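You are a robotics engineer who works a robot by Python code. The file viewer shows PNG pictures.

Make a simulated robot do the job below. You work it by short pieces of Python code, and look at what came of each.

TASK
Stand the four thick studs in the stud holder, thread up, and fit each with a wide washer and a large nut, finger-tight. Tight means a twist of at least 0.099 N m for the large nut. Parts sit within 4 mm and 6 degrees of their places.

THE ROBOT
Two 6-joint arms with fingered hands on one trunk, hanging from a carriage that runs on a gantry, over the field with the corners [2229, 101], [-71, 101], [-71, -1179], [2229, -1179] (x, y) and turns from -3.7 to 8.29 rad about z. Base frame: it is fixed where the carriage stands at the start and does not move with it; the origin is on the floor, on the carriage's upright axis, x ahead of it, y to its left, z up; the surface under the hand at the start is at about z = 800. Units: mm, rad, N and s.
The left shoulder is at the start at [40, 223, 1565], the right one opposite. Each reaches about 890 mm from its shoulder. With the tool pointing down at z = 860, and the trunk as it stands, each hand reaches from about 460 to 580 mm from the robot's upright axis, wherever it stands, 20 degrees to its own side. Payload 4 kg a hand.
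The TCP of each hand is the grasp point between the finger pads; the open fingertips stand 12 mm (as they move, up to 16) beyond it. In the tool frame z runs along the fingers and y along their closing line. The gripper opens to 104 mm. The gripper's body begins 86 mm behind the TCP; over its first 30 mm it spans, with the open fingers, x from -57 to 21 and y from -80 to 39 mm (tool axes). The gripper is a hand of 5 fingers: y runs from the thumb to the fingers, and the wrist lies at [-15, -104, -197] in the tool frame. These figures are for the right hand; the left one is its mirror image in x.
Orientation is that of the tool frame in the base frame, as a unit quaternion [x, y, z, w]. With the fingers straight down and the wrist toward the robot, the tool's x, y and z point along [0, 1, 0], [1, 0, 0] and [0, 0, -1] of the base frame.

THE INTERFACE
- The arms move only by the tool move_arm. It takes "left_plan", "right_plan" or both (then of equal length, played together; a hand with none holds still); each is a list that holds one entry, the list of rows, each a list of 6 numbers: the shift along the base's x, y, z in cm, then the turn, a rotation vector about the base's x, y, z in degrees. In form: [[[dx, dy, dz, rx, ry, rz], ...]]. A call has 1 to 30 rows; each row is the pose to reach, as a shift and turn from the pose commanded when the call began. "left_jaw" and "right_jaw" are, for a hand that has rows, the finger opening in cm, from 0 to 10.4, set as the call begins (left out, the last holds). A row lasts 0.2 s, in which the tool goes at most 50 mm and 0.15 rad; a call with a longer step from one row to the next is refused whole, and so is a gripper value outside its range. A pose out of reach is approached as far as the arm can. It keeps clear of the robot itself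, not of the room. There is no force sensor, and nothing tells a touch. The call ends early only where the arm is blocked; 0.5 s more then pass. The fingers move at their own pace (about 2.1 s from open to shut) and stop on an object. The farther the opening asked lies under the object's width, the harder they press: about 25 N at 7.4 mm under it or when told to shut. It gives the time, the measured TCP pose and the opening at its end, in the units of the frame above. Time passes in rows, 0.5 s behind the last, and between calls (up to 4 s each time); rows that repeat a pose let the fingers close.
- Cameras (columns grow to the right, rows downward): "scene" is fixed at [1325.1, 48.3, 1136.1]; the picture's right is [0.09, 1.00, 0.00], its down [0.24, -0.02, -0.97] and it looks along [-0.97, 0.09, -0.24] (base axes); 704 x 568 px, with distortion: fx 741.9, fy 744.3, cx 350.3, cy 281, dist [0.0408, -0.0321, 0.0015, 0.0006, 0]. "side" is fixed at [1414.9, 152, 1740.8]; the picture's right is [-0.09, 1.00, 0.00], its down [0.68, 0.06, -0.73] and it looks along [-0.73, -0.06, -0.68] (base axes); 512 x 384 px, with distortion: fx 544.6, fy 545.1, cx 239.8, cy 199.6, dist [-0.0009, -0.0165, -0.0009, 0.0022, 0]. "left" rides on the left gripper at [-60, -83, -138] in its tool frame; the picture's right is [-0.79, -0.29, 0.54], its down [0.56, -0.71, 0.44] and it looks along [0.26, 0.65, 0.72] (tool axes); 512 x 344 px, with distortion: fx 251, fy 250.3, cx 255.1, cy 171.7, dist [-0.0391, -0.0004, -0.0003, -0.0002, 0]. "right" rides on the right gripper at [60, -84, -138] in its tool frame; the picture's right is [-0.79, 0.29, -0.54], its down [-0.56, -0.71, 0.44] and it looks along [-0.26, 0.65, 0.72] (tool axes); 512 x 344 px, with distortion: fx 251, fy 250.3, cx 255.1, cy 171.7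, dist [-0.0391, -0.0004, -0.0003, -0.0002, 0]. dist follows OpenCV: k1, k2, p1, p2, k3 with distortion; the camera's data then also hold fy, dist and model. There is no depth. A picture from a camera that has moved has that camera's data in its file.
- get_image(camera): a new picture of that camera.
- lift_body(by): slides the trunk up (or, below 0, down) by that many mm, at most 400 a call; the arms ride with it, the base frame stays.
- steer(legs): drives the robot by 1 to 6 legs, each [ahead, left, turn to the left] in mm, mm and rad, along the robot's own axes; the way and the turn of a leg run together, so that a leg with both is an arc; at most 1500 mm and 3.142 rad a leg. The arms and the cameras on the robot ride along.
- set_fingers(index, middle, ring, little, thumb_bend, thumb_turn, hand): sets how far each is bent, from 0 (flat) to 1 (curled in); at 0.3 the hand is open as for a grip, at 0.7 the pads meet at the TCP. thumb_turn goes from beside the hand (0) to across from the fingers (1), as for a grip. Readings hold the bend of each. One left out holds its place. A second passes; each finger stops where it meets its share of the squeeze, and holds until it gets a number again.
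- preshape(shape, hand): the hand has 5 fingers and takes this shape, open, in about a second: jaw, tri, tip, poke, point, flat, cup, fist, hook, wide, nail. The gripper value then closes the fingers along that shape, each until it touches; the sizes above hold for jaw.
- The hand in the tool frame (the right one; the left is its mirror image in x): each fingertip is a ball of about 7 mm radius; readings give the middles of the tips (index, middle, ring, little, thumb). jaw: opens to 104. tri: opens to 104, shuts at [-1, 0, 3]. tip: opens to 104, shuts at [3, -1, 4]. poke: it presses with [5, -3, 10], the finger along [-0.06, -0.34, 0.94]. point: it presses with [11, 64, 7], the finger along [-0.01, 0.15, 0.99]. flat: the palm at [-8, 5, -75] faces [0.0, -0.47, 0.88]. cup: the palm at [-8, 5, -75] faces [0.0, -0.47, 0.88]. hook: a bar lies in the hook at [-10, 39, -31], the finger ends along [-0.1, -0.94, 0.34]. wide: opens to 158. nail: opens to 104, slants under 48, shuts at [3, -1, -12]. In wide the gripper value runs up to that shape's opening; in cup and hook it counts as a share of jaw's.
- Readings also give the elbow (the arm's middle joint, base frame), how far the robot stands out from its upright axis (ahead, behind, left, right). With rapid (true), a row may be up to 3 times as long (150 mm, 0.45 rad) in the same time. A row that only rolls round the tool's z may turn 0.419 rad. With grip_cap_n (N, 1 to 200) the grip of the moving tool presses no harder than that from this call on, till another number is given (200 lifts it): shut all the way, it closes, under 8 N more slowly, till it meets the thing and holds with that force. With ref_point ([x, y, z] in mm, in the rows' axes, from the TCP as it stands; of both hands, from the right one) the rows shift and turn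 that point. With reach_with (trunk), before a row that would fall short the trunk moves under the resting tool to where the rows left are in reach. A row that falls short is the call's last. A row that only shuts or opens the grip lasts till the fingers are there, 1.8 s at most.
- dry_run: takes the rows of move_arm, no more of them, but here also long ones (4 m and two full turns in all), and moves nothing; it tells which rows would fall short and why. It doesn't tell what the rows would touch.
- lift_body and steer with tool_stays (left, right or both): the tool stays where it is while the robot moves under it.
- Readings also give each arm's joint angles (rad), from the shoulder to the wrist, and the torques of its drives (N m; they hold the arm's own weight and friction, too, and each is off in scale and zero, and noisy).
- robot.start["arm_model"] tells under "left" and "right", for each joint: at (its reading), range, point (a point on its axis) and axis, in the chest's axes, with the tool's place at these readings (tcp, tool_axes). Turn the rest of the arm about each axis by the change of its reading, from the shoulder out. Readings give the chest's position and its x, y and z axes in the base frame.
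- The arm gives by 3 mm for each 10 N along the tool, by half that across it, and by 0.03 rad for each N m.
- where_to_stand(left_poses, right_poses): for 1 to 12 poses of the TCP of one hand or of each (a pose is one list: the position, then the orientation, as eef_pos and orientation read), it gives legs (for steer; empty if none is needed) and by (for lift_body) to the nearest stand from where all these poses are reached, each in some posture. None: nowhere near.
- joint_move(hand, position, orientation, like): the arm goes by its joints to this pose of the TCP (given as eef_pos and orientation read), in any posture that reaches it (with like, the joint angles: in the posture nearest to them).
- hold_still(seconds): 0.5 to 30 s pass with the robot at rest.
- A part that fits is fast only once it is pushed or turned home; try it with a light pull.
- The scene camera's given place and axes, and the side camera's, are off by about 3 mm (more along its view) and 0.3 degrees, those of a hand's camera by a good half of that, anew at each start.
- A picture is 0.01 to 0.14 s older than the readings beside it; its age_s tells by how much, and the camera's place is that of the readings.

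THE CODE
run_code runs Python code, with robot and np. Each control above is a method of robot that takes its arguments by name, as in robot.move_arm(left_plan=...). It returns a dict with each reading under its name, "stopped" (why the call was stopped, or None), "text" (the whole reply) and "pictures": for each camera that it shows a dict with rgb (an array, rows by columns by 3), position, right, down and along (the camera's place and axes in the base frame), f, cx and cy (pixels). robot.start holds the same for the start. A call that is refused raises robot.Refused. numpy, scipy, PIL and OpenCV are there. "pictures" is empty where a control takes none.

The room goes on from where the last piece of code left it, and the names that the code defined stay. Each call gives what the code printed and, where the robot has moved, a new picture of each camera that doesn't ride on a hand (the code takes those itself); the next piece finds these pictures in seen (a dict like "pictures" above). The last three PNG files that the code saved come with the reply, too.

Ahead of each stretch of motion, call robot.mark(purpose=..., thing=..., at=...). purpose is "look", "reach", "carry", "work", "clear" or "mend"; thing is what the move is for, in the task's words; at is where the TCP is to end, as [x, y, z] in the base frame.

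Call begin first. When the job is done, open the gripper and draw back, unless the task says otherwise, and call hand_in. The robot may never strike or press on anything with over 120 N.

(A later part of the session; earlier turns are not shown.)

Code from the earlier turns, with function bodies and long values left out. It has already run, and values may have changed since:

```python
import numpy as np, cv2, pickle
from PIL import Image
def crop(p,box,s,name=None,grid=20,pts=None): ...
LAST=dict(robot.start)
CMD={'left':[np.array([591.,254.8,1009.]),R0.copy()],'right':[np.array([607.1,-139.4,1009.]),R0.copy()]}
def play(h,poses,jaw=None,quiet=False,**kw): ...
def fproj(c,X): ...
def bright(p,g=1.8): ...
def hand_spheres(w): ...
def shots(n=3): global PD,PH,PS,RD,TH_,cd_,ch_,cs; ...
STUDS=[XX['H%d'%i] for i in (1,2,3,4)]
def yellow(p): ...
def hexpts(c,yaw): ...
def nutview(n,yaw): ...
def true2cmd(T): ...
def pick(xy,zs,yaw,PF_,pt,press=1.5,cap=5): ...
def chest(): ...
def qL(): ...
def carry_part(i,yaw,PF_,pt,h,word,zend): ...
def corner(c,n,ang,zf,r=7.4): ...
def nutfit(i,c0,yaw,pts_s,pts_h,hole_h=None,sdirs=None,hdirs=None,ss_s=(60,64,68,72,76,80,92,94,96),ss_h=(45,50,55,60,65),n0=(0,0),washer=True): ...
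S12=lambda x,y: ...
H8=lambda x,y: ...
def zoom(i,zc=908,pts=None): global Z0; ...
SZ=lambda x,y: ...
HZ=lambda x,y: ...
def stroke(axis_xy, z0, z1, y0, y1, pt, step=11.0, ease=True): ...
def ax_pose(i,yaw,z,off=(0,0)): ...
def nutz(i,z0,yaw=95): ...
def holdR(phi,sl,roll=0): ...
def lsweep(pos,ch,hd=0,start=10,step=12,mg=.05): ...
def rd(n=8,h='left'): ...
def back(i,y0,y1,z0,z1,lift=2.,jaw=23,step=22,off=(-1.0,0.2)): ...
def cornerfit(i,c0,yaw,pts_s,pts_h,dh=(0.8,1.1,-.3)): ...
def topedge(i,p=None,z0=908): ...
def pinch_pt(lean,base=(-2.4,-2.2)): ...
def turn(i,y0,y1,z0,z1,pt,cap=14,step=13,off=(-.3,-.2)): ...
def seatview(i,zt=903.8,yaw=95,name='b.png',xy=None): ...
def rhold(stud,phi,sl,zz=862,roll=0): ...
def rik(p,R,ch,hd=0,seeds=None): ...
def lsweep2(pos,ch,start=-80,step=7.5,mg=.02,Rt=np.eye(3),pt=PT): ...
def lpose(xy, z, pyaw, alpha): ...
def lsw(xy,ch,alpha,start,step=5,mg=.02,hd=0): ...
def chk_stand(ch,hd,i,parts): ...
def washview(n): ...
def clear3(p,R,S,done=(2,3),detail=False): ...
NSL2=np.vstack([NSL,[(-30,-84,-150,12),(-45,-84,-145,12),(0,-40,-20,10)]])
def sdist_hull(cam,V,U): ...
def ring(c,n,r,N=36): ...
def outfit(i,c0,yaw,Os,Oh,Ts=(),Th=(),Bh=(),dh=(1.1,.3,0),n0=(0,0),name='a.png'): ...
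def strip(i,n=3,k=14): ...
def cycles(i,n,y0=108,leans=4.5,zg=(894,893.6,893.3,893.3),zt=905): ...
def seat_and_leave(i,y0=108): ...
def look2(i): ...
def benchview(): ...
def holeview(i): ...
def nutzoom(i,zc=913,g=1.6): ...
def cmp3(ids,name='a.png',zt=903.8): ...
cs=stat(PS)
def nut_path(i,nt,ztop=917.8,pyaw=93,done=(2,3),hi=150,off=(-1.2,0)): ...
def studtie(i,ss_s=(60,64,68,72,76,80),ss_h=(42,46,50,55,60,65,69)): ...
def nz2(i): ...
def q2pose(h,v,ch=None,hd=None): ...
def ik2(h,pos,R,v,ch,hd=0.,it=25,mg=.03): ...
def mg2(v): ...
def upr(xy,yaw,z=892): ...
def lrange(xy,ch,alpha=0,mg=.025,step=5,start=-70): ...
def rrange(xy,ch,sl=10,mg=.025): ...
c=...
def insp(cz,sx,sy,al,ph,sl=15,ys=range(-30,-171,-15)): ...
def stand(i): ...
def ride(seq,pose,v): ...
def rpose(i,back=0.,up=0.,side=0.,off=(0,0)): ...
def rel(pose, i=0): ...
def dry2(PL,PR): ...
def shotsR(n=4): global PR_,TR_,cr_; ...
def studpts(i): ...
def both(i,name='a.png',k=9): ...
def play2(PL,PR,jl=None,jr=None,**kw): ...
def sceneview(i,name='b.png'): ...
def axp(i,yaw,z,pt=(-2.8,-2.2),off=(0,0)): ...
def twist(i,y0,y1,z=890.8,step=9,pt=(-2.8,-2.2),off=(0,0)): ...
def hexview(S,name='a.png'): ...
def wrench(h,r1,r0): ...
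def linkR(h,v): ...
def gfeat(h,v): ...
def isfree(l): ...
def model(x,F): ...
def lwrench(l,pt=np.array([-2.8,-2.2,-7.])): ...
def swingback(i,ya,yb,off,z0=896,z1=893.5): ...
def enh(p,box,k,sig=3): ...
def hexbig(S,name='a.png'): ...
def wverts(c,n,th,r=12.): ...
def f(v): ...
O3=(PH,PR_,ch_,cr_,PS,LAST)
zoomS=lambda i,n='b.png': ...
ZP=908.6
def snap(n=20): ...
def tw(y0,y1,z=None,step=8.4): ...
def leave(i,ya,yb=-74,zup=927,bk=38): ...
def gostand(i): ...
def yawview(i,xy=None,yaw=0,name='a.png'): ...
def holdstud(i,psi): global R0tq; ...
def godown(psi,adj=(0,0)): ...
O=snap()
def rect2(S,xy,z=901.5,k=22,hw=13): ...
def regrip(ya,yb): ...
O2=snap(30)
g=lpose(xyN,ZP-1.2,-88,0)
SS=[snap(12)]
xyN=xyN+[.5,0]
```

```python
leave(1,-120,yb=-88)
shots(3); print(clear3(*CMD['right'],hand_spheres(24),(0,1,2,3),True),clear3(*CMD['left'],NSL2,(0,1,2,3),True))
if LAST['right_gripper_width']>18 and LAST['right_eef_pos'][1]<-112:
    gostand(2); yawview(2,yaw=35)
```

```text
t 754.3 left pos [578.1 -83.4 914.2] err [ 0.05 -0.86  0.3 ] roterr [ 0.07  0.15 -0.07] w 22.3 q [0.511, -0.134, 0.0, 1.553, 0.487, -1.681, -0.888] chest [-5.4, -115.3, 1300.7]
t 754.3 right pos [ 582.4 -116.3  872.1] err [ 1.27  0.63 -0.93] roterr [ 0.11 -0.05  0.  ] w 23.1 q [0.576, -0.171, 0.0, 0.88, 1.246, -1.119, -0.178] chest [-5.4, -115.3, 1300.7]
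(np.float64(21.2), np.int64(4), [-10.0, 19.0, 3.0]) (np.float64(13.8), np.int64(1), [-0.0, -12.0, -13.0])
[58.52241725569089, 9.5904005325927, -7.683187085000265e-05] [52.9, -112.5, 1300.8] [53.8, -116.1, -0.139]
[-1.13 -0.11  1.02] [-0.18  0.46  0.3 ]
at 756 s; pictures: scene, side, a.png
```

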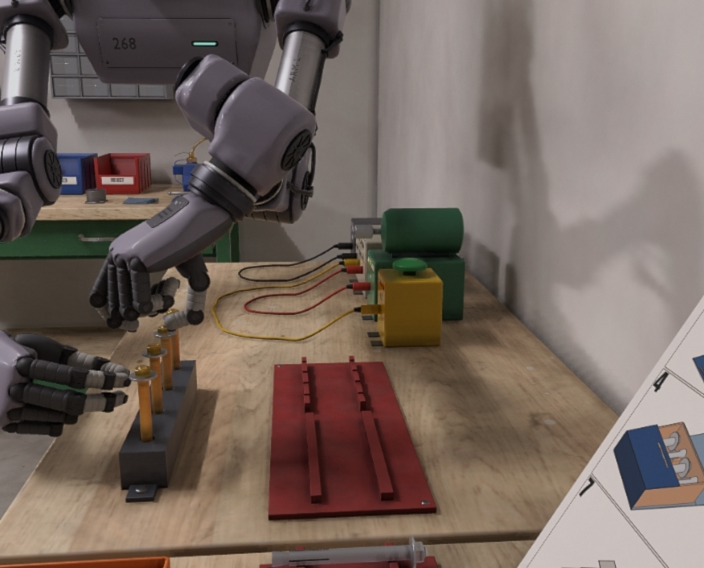

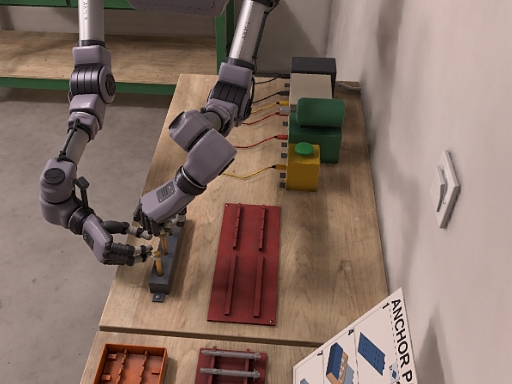

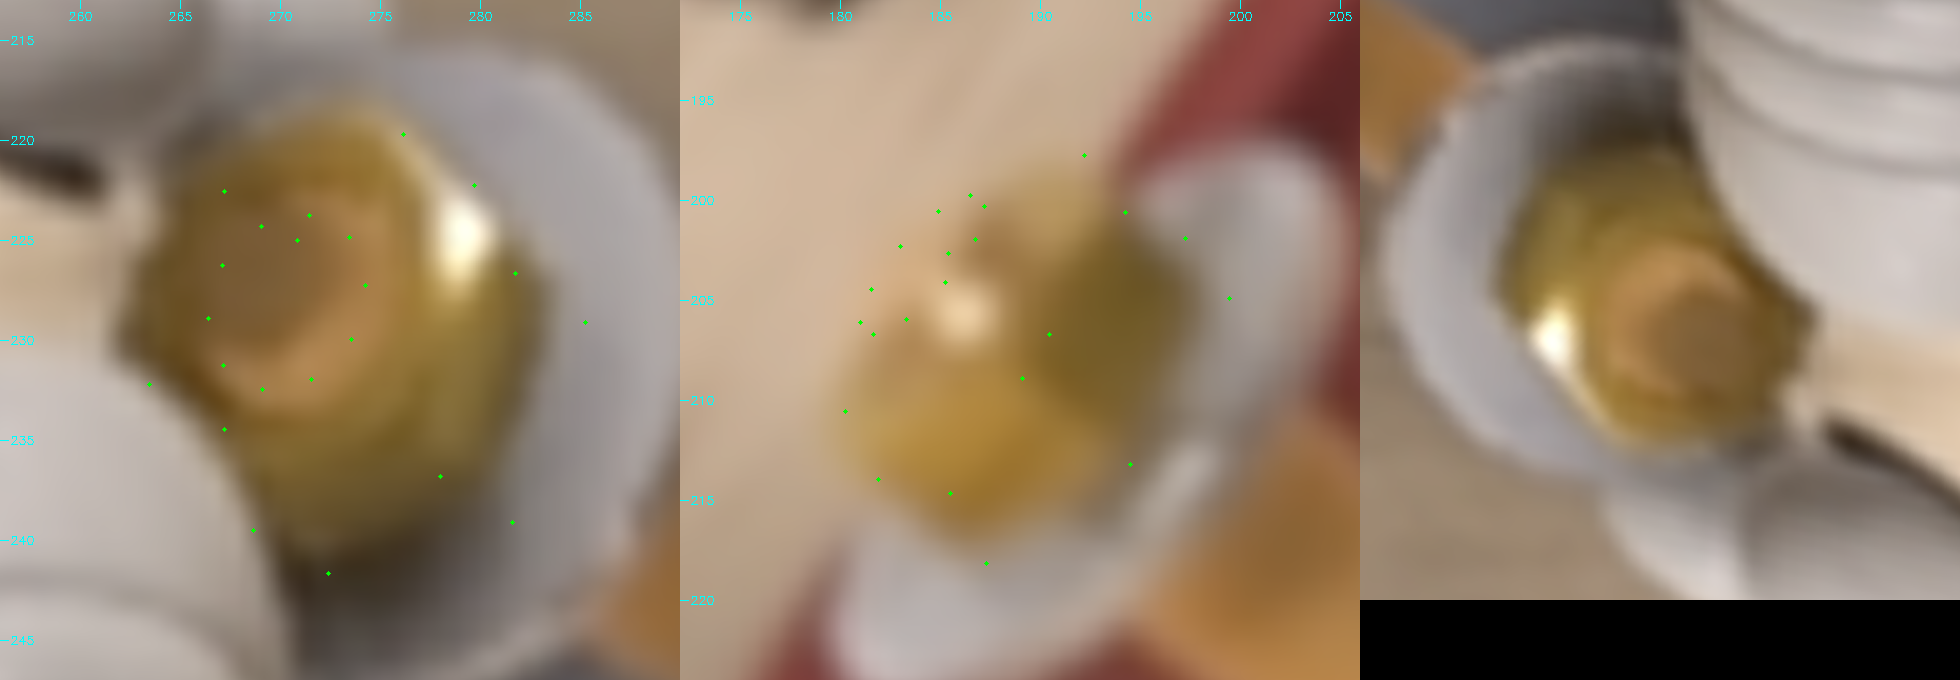

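```python
holdstud(2,-86)
O=snap(16); print(TH_[0]-CMD['left'][0]); yawview(2,STUDS[2][:2]+[1.8,-2.6],38); zoomS(2)
```

```text
[np.float64(20.3), np.float64(16.7), np.float64(12.7), np.float64(8.6), np.float64(6.3)]
t 757.0 left pos [639.4 -88.4 905.5] err [ 0.38 -1.37 -0.4 ] roterr [ 0.07  0.2  -0.21] w 22.3 q [0.501, -0.15, 0.0, 1.534, 0.456, -1.641, -0.876] chest [52.8, -112.6, 1300.8]
t 757.0 right pos [633.9 -76.6 861.5] err [ 0.61  0.64 -0.66] roterr [ 0.12 -0.17 -0.09] w 23.1 q [0.565, -0.236, 0.0, 0.843, 1.213, -1.063, -0.215] chest [52.8, -112.6, 1300.8]
t 759.3 right pos [631.6 -76.  862.5] err [-3.7  11.55  0.34] roterr [0.56 0.03 0.24] w 0.2 q [0.565, -0.229, 0.0, 0.841, 1.225, -1.075, -0.218] chest [52.6, -110.8, 1301.3]
pull [  5.5 -16.2  -0.3] [5.9, 5.4, 2.8] [-0.1, -4.4, 2.3]
[-2.34  3.32 -0.82]
at 759 s; pictures: scene, side, a.png, b.png
```

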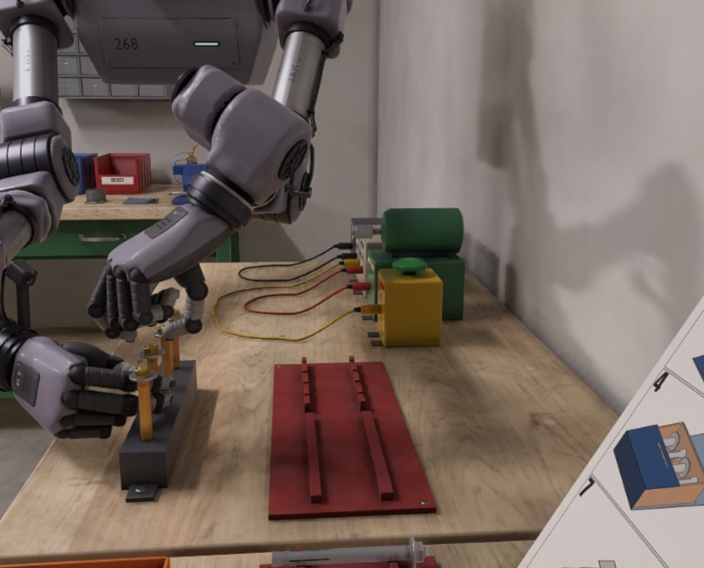

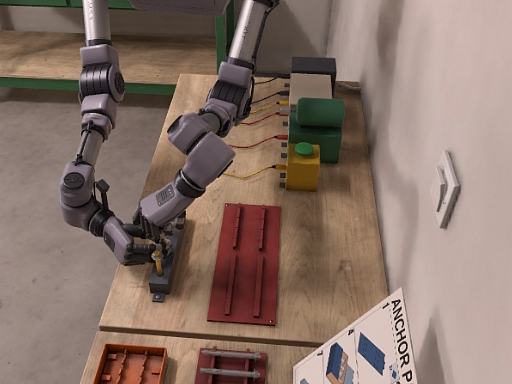

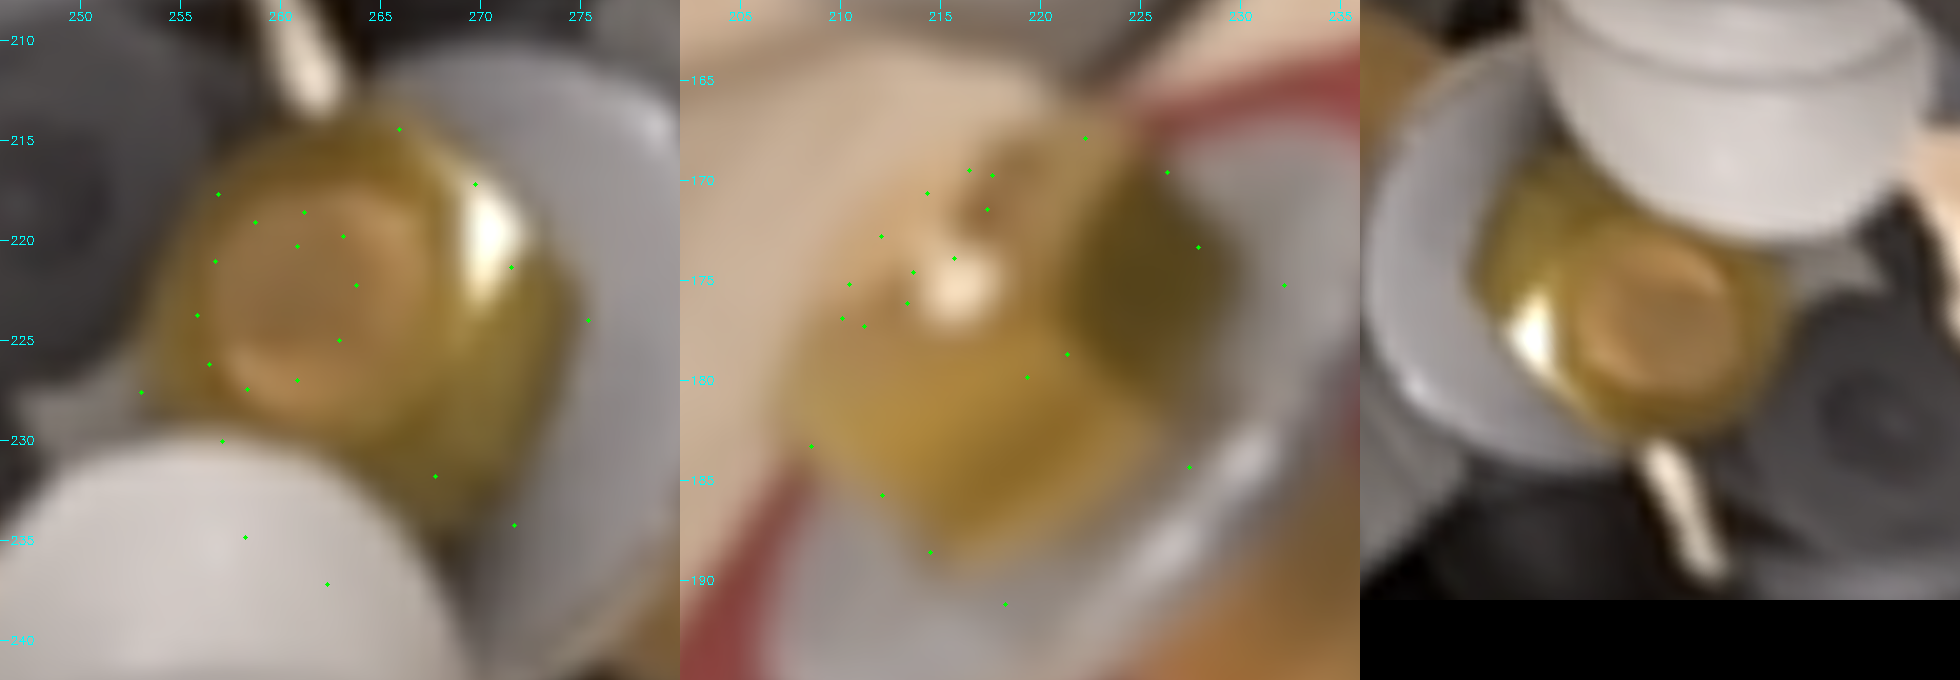

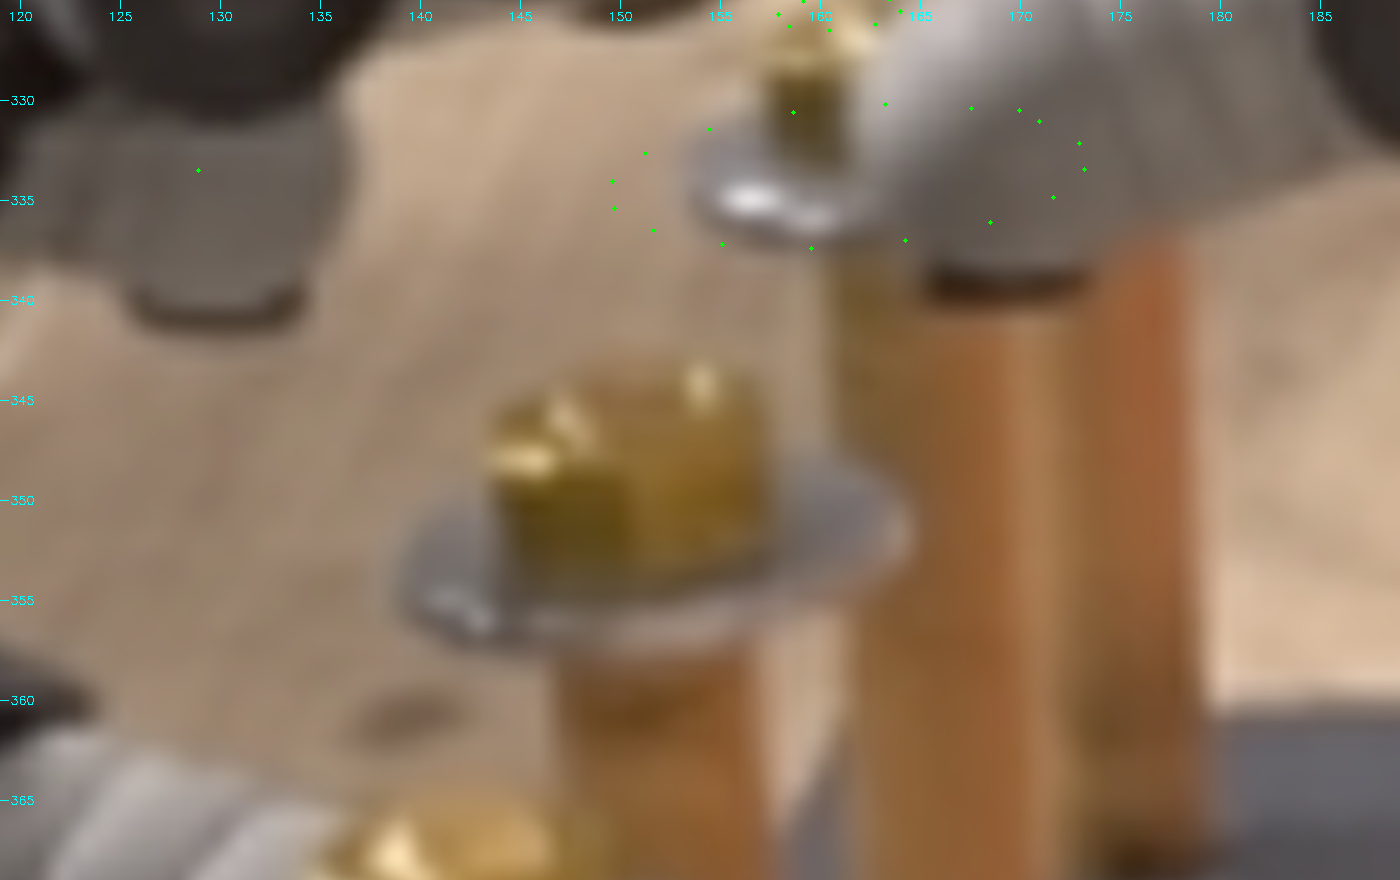

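```python
ZP=907.6; xyN=STUDS[2][:2]+[1.4,-2.4]
godown(-86); O=snap(16); print(TH_[0]-CMD['left'][0]); hexbig([SS[0],O]); zoomS(2)
```

```text
t 761.0 left pos [638.2 -85.6 894.9] err [-1.22 -0.67  0.4 ] roterr [ 0.07  0.2  -0.21] w 22.3 q [0.497, -0.147, 0.0, 1.506, 0.457, -1.613, -0.892] chest [52.6, -110.9, 1301.3]
[-0.64  0.54  0.62]
at 761 s; pictures: scene, side, a.png, b.png
```

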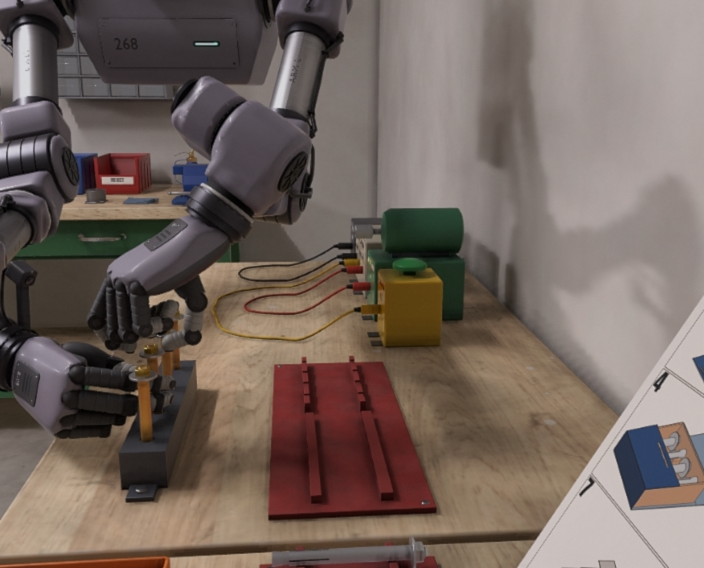

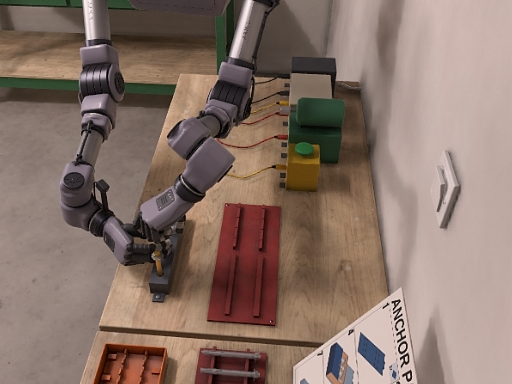

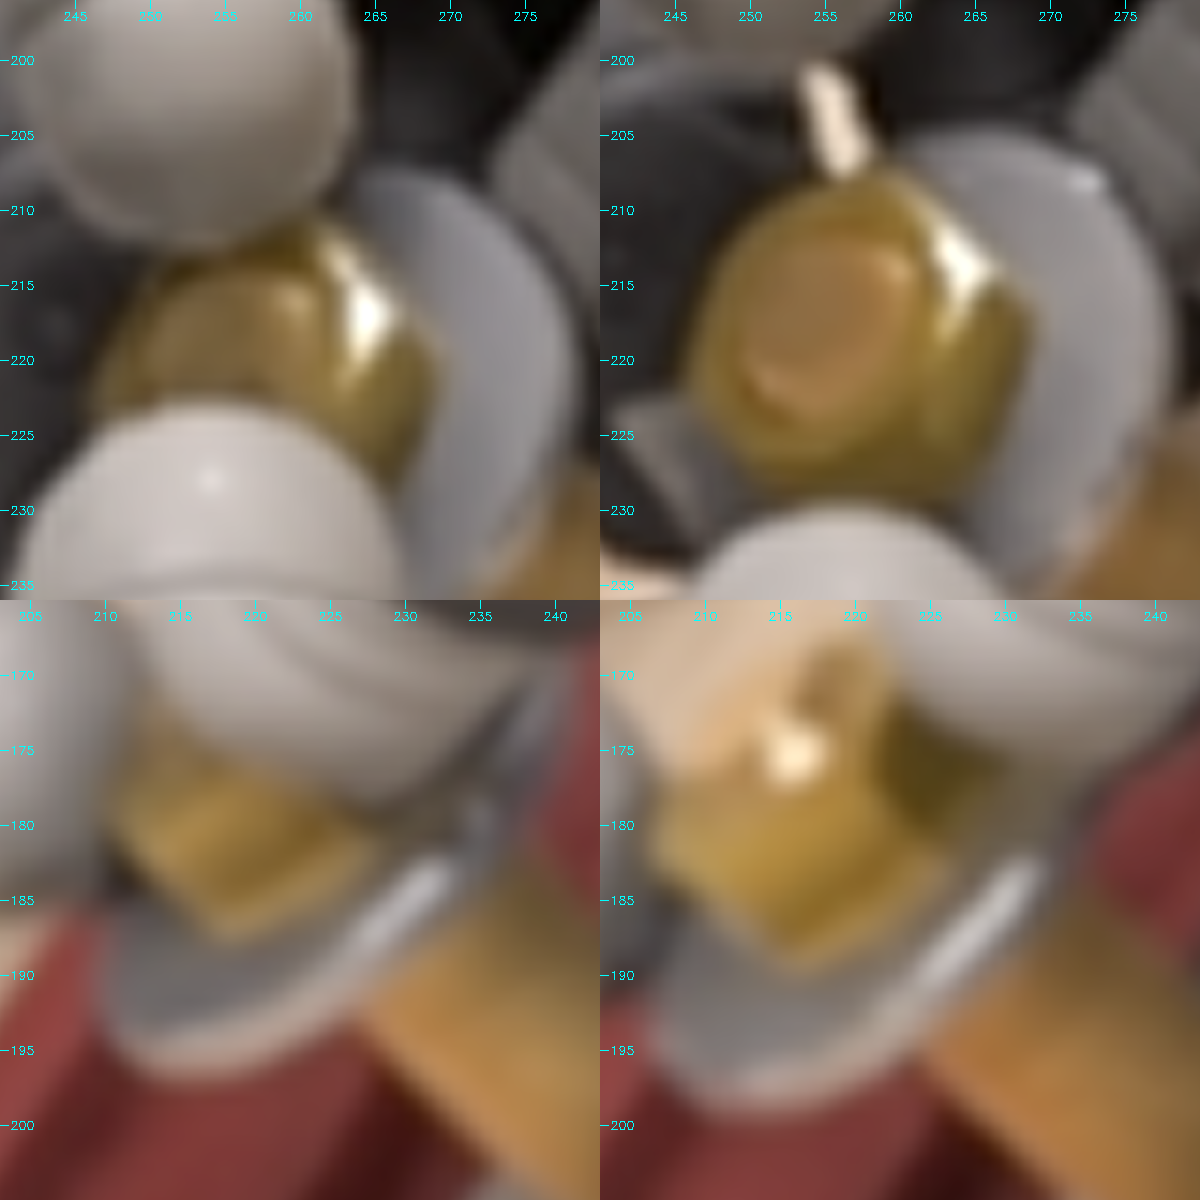

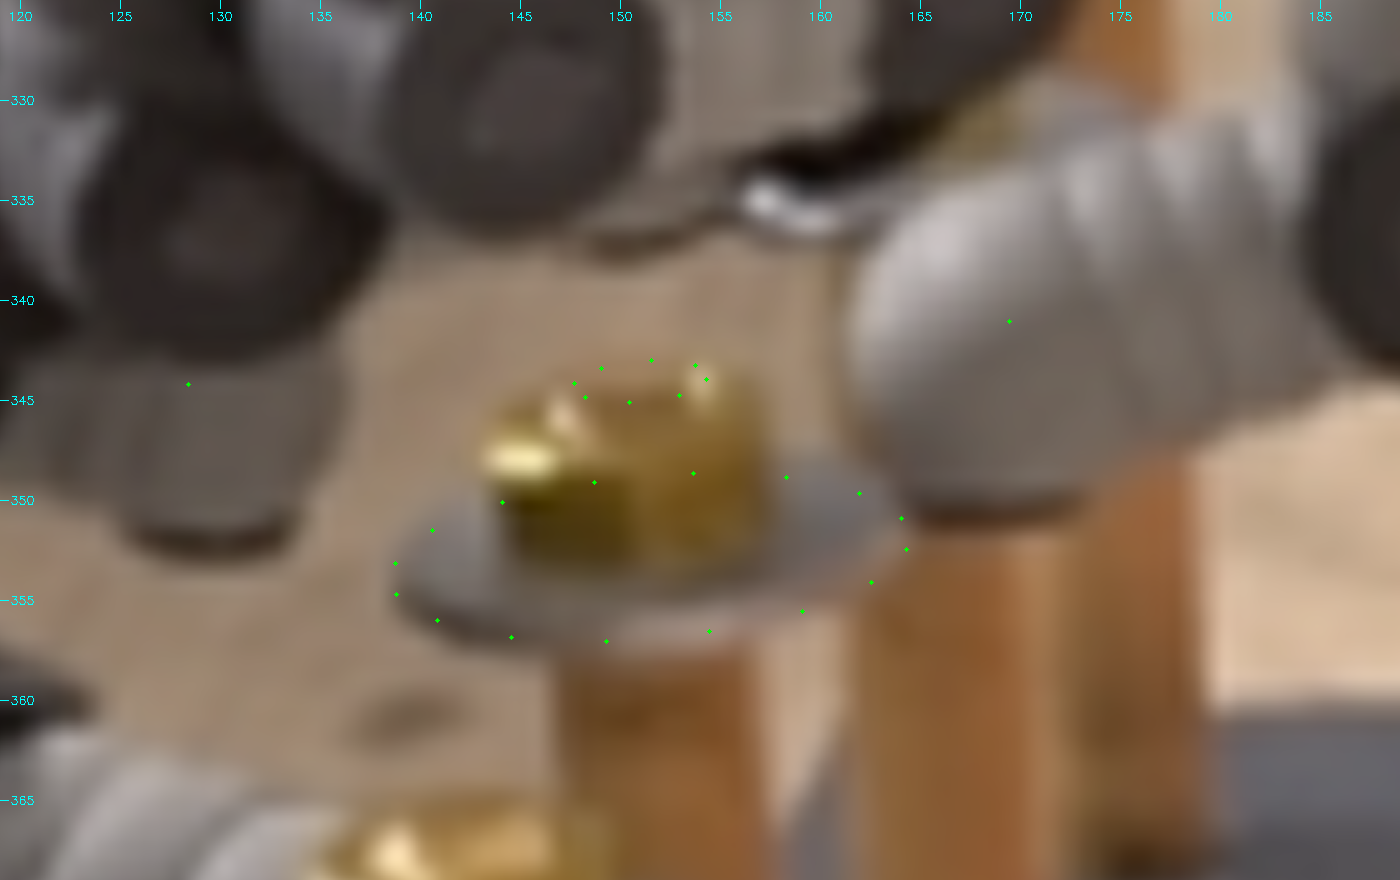

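```python
xyN=xyN+np.array([0.4,-1.0])
g=lpose(xyN,ZP+1,-86,0)
robot.mark(purpose='work',thing='large nut',at=g[0].tolist())
r=play('left',[g]*4,jaw=0)
print({k:v for k,v in LAST.items() if k.startswith('left') and ('open' in k or 'finger' in k or 'grip' in k or 'pos' in k)})
print(lwrench(LAST))
O=snap()
```

```text
t 762.3 left pos [639.1 -86.5 895.1] err [-0.72 -0.57 -0.4 ] roterr [ 0.07  0.2  -0.21] w 8.0 q [0.501, -0.15, 0.0, 1.503, 0.454, -1.611, -0.892] chest [52.7, -111.1, 1301.3]
{'left_eef_pos': [639.1, -86.5, 895.1], 'left_gripper_width': 8.0, 'left_fingertips': [[-7.0, 6.9, -11.8], [10.3, -4.1, -48.7], [26.6, -7.2, -57.5], [42.0, -9.3, -62.6], [-0.7, -15.2, -13.6]]}
(array([-0.1, -2.6,  1. ]), np.float64(0.015), np.float64(0.042), array([ 0.6, -0.4, -0.7, -0.2, -0.1,  0. ]))
at 762 s; pictures: scene, side
```

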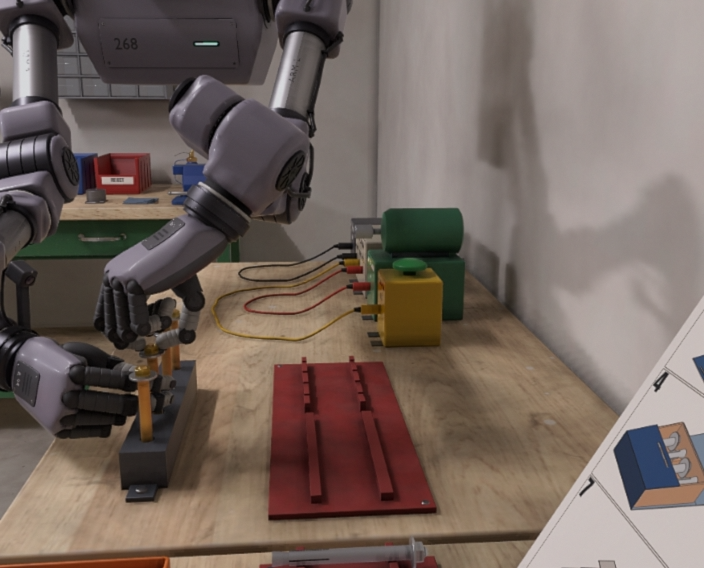

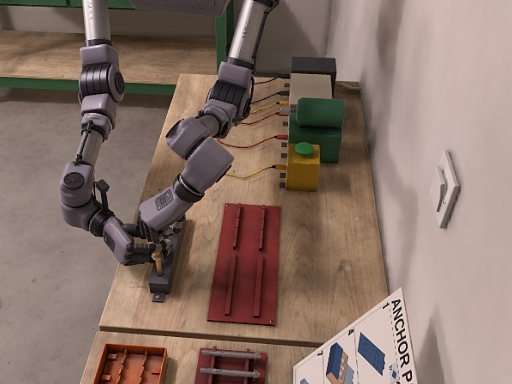

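```python
O1=O
tw(-86,-110,z=907.4)
O2=snap()
hexbig([O1,O2])
```

```text
t 763.4 left pos [638.7 -88.  895.7] err [ 0.02 -0.58  1.4 ] roterr [-0.04  0.12  0.28] w 6.7 q [0.641, -0.106, 0.0, 1.292, 0.623, -1.775, -1.222] chest [52.9, -110.9, 1301.3]
(array([-1.2, -1.3,  3.2]), np.float64(-0.172), np.float64(0.042), array([-0.1, -2. ,  0.7, -0.8, -0.1, -0.1])) [-7.0, 6.9, -11.8] [-1.4, -15.5, -13.5]
at 763 s; pictures: scene, side, a.png
```

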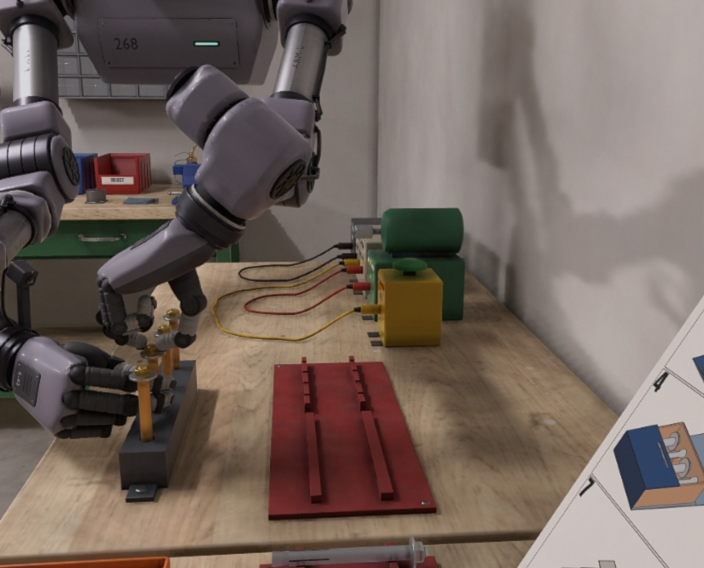

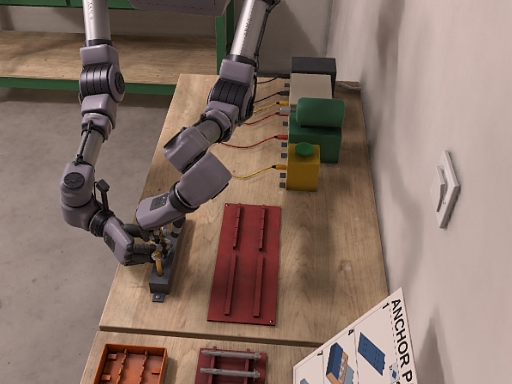

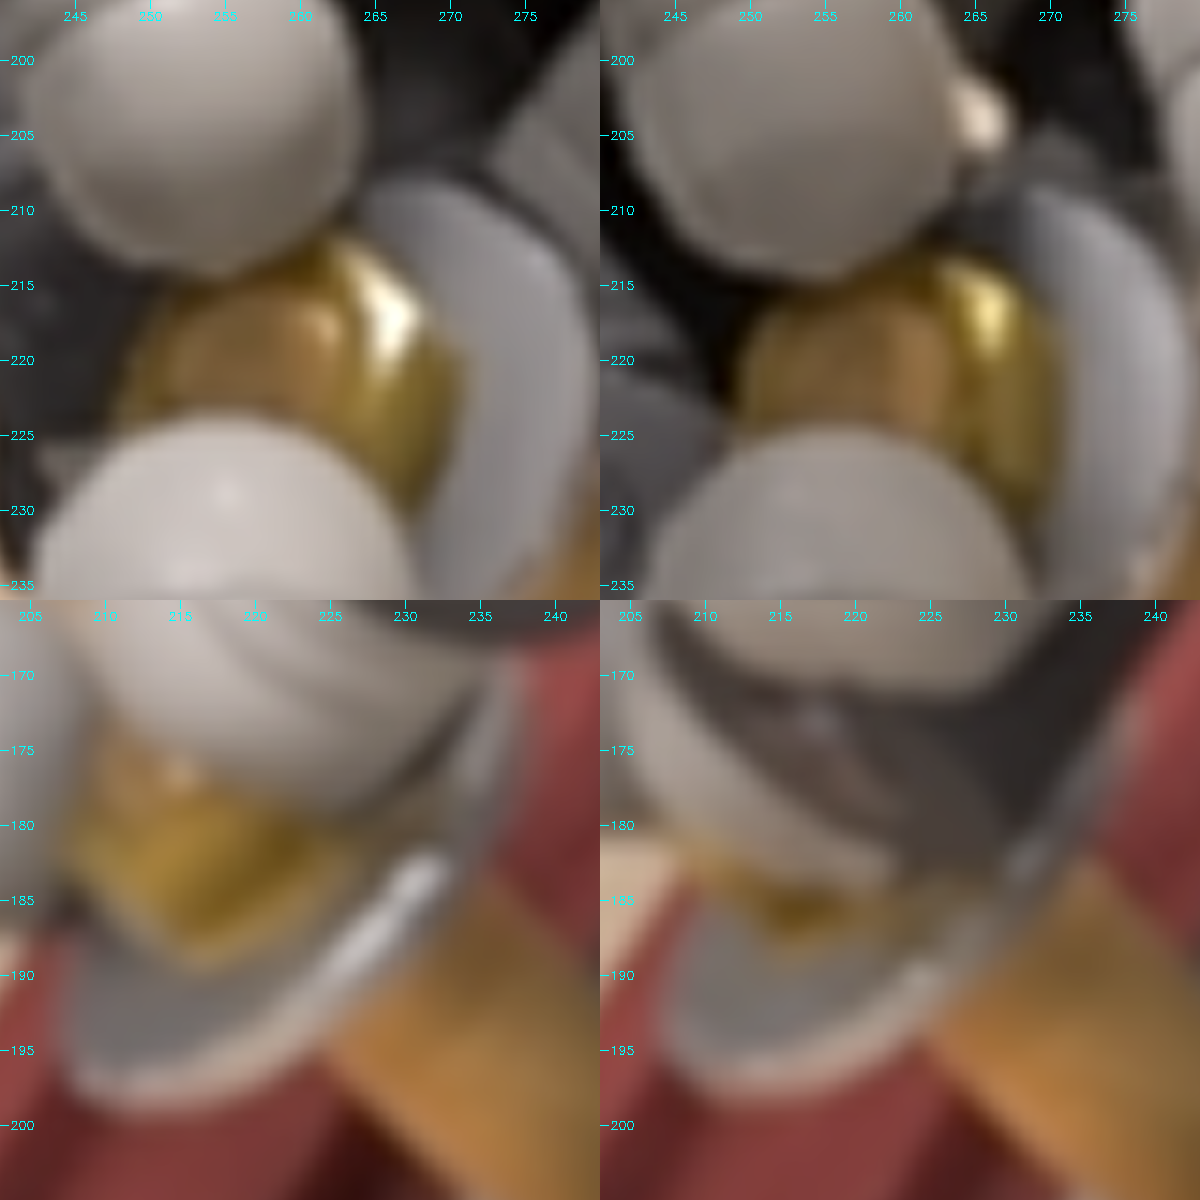

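```python
tw(-110,-119,z=906.6)
O3=snap()
hexbig([O1,O2,O3])
```

```text
t 764.3 left pos [638.4 -88.5 895.7] err [ 0.29 -0.66  2.2 ] roterr [-0.25  0.01  0.1 ] w 6.7 q [0.705, -0.105, 0.0, 1.18, 0.653, -1.834, -1.363] chest [52.8, -110.7, 1301.3]
(array([ 0.8, -1.6,  6. ]), np.float64(-0.146), np.float64(0.042), array([ 0.6, -1.6, -0.5, -0.6, -0.1,  0. ])) [-7.0, 6.9, -11.8] [-1.4, -15.5, -13.5]
at 764 s; pictures: scene, side, a.png
```

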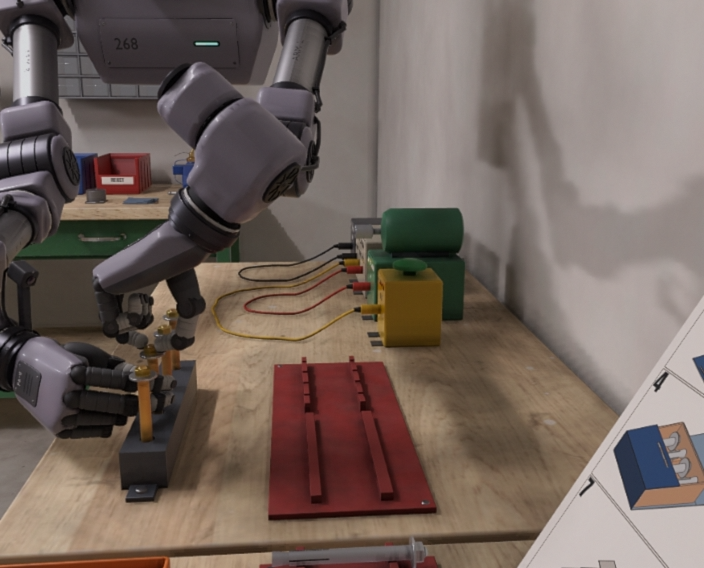

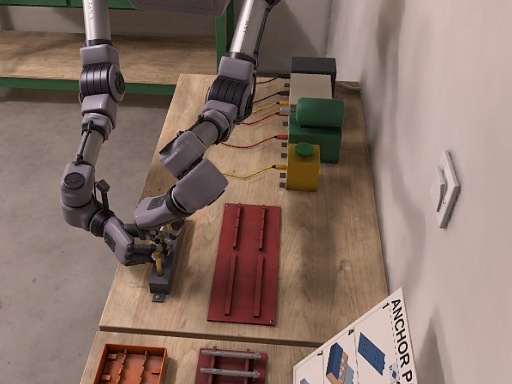

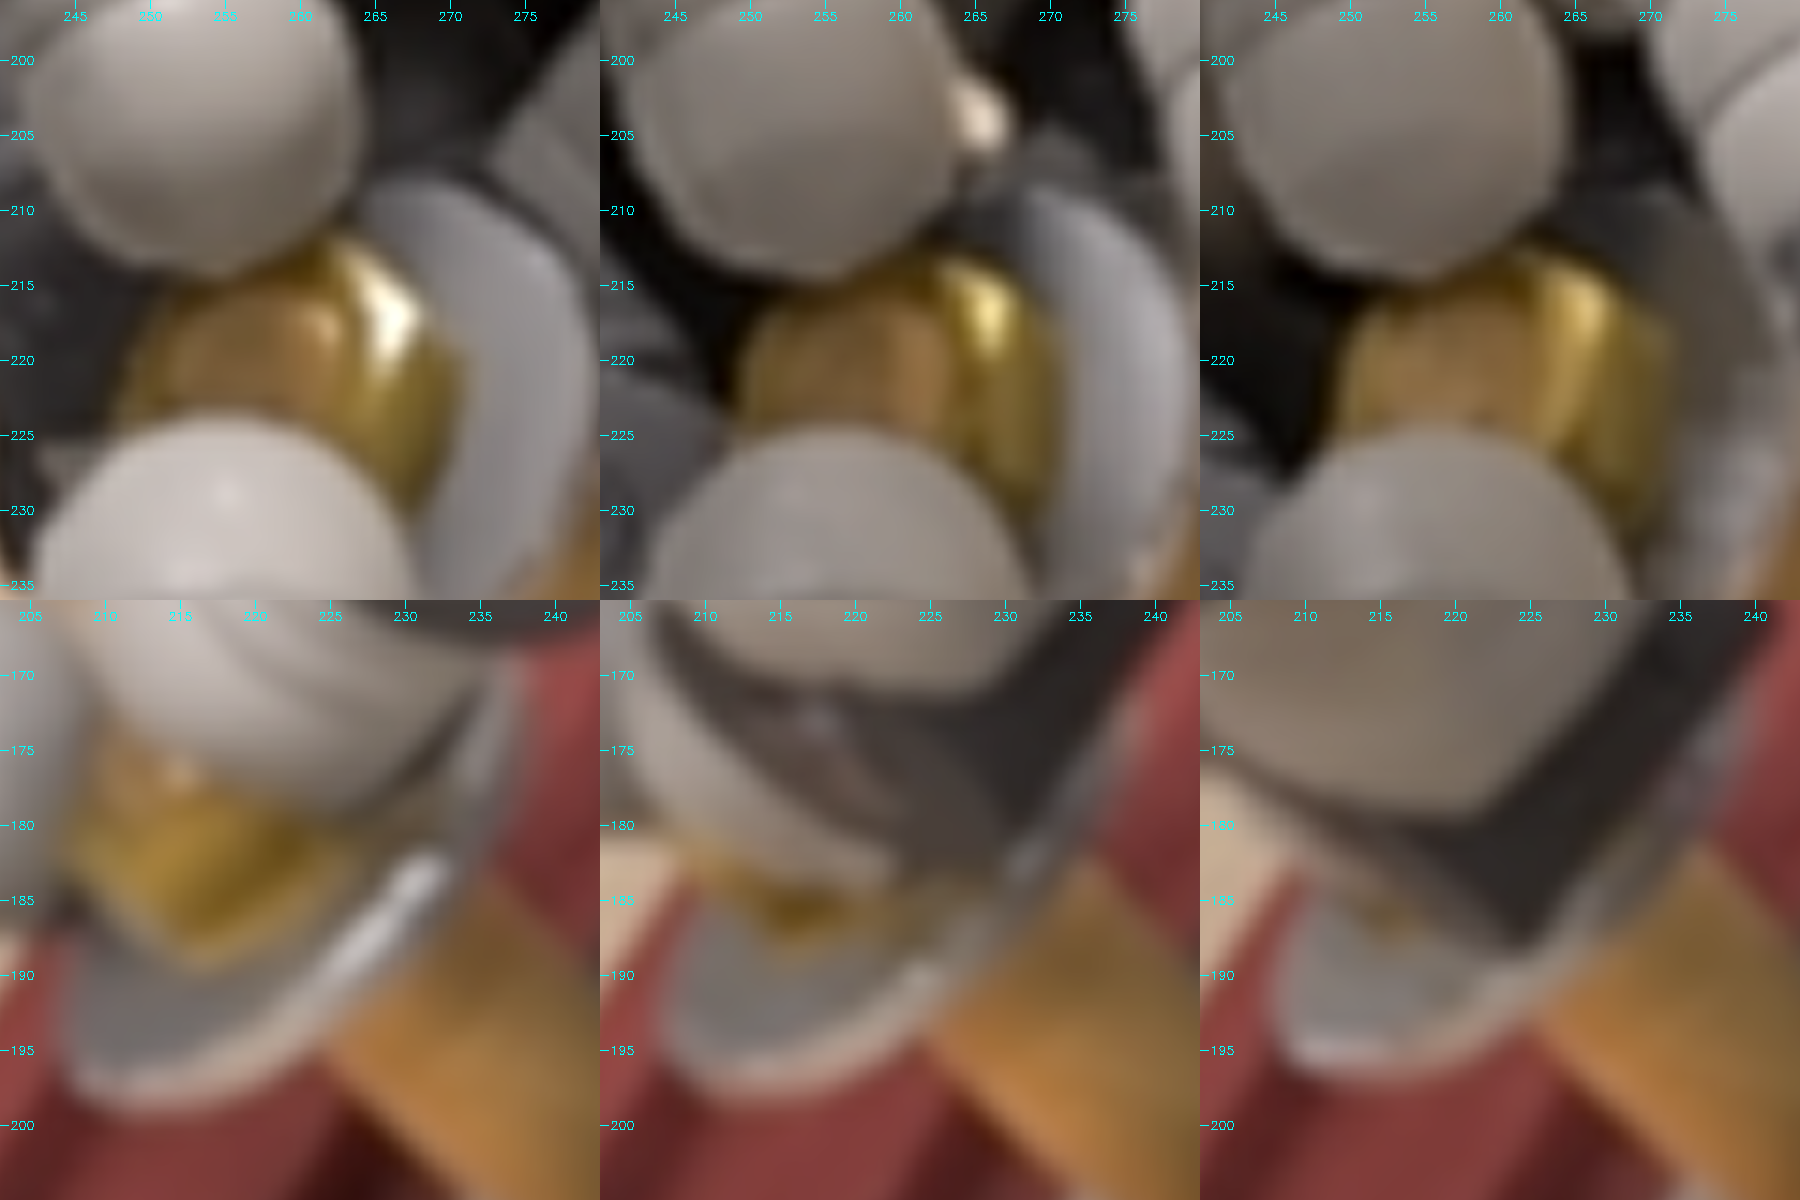

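```python
tw(-119,-130,z=906.4)
O4=snap()
hexbig([O2,O3,O4])
print(wrench('right',LAST,R0tq))
```

```text
t 765.0 left pos [638.2 -89.5 897.4] err [ 0.87 -1.28  4.1 ] roterr [0.09 0.05 0.67] w 6.7 q [0.78, -0.112, 0.0, 1.042, 0.646, -1.895, -1.529] chest [53.1, -110.8, 1301.4]
(array([ 0.3, -2. ,  9.3]), np.float64(-0.187), np.float64(0.042), array([ 0.8,  0.5, -1.4,  0.2, -0. ,  0. ])) [-7.0, 6.9, -11.8] [-1.4, -15.5, -13.5]
(array([  7. , -18.1,  -1.9]), array([-0.34,  0.05,  0.09,  0.03,  0.02,  0.02]))
at 765 s; pictures: scene, side, a.png
```

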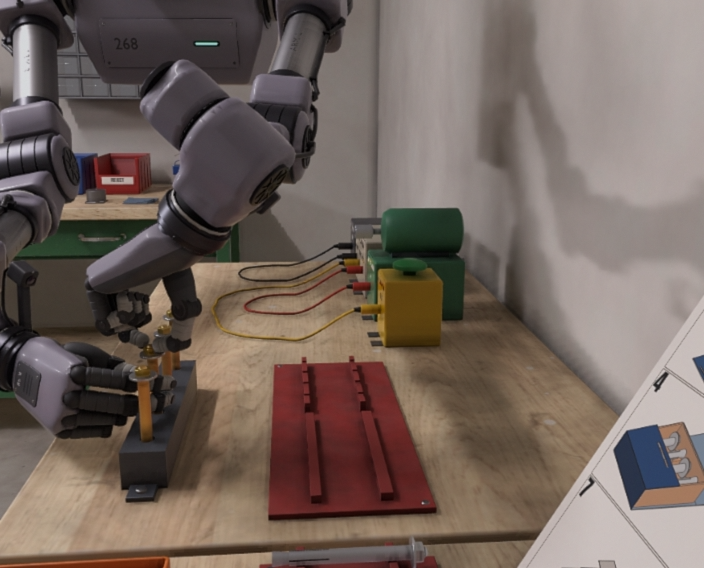

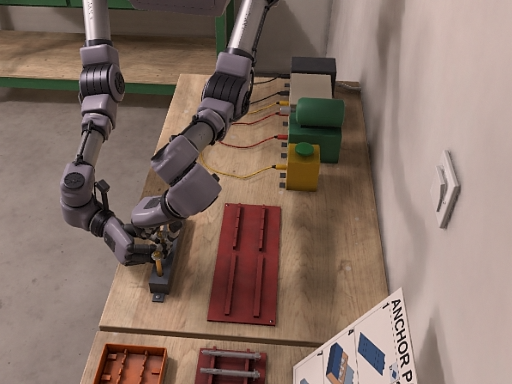

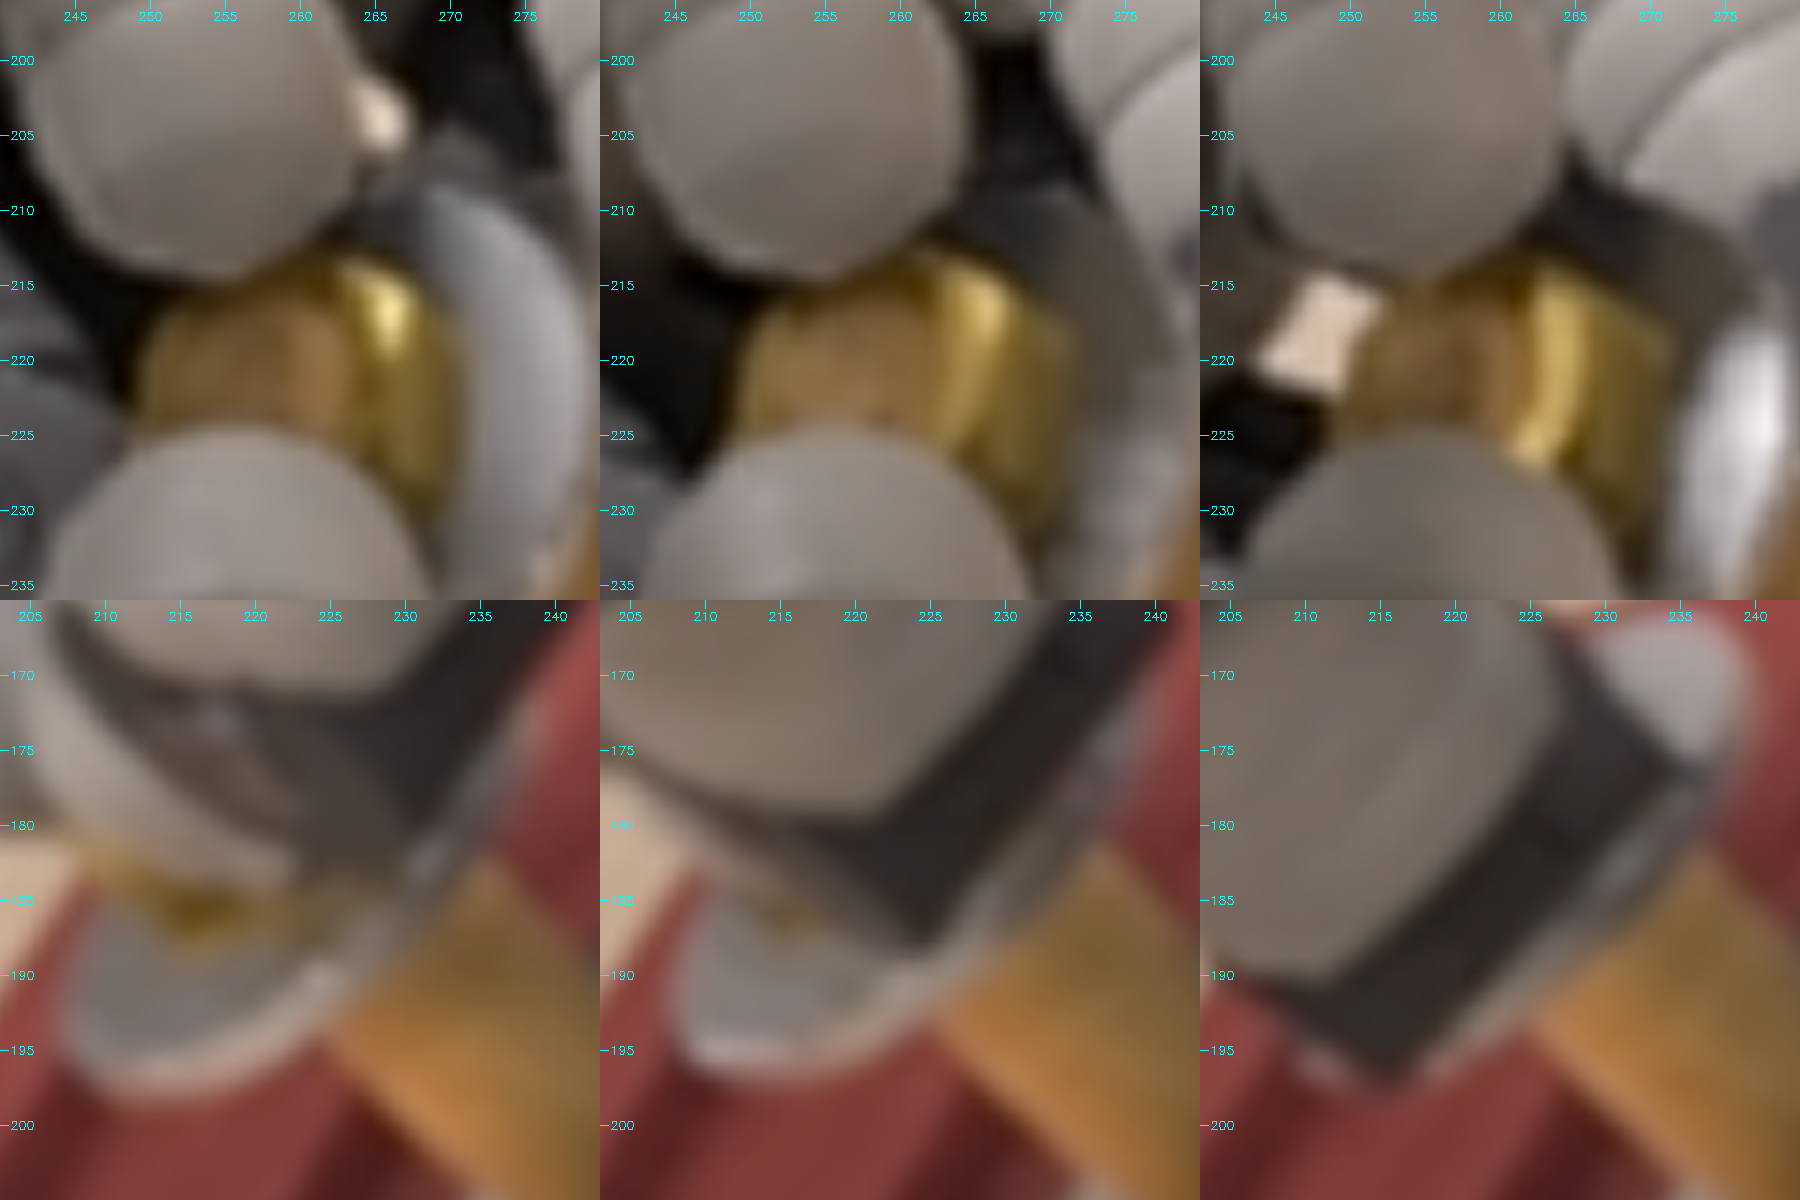

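```python
zoomS(2,'b.png')
Image.fromarray(np.vstack([np.hstack([cv2.resize(bright(s[k],1.2).astype(np.uint8),None,fx=1.9,fy=1.9,interpolation=cv2.INTER_CUBIC) for s in (O2,O4)]) for k in (0,1)])).save('a.png')
c=np.round(fproj(cs,np.r_[STUDS[2][:2],890])[0]).astype(int)
Image.fromarray(np.hstack([crop(bright(s[4],1.4),(c[0]-45,c[1]-60,c[0]+45,c[1]+60),5,None,20) for s in (O1,O2,O3,O4)])).save('c.png')
for s in (O1,O2,O3,O4): print(s[5]['right_eef_pos'],s[5]['left_eef_pos'],s[5]['right_fingertips'][0],s[5]['right_fingertips'][4],wrench('right',s[5],R0tq)[0])
```

```text
Traceback (most recent call last):
  File "code280", line 2, in <module>
    Image.fromarray(np.vstack([np.hstack([cv2.resize(bright(s[k],1.2).astype(np.uint8),None,fx=1.9,fy=1.9,interpolation=cv2.INTER_CUBIC) for s in (O2,O4)]) for k in (0,1)])).save('a.png')
                                                     ^^^^^^^^^^^^^^^^^^^^^^^
AttributeError: 'dict' object has no attribute 'astype'
at 765 s; pictures: b.png
```

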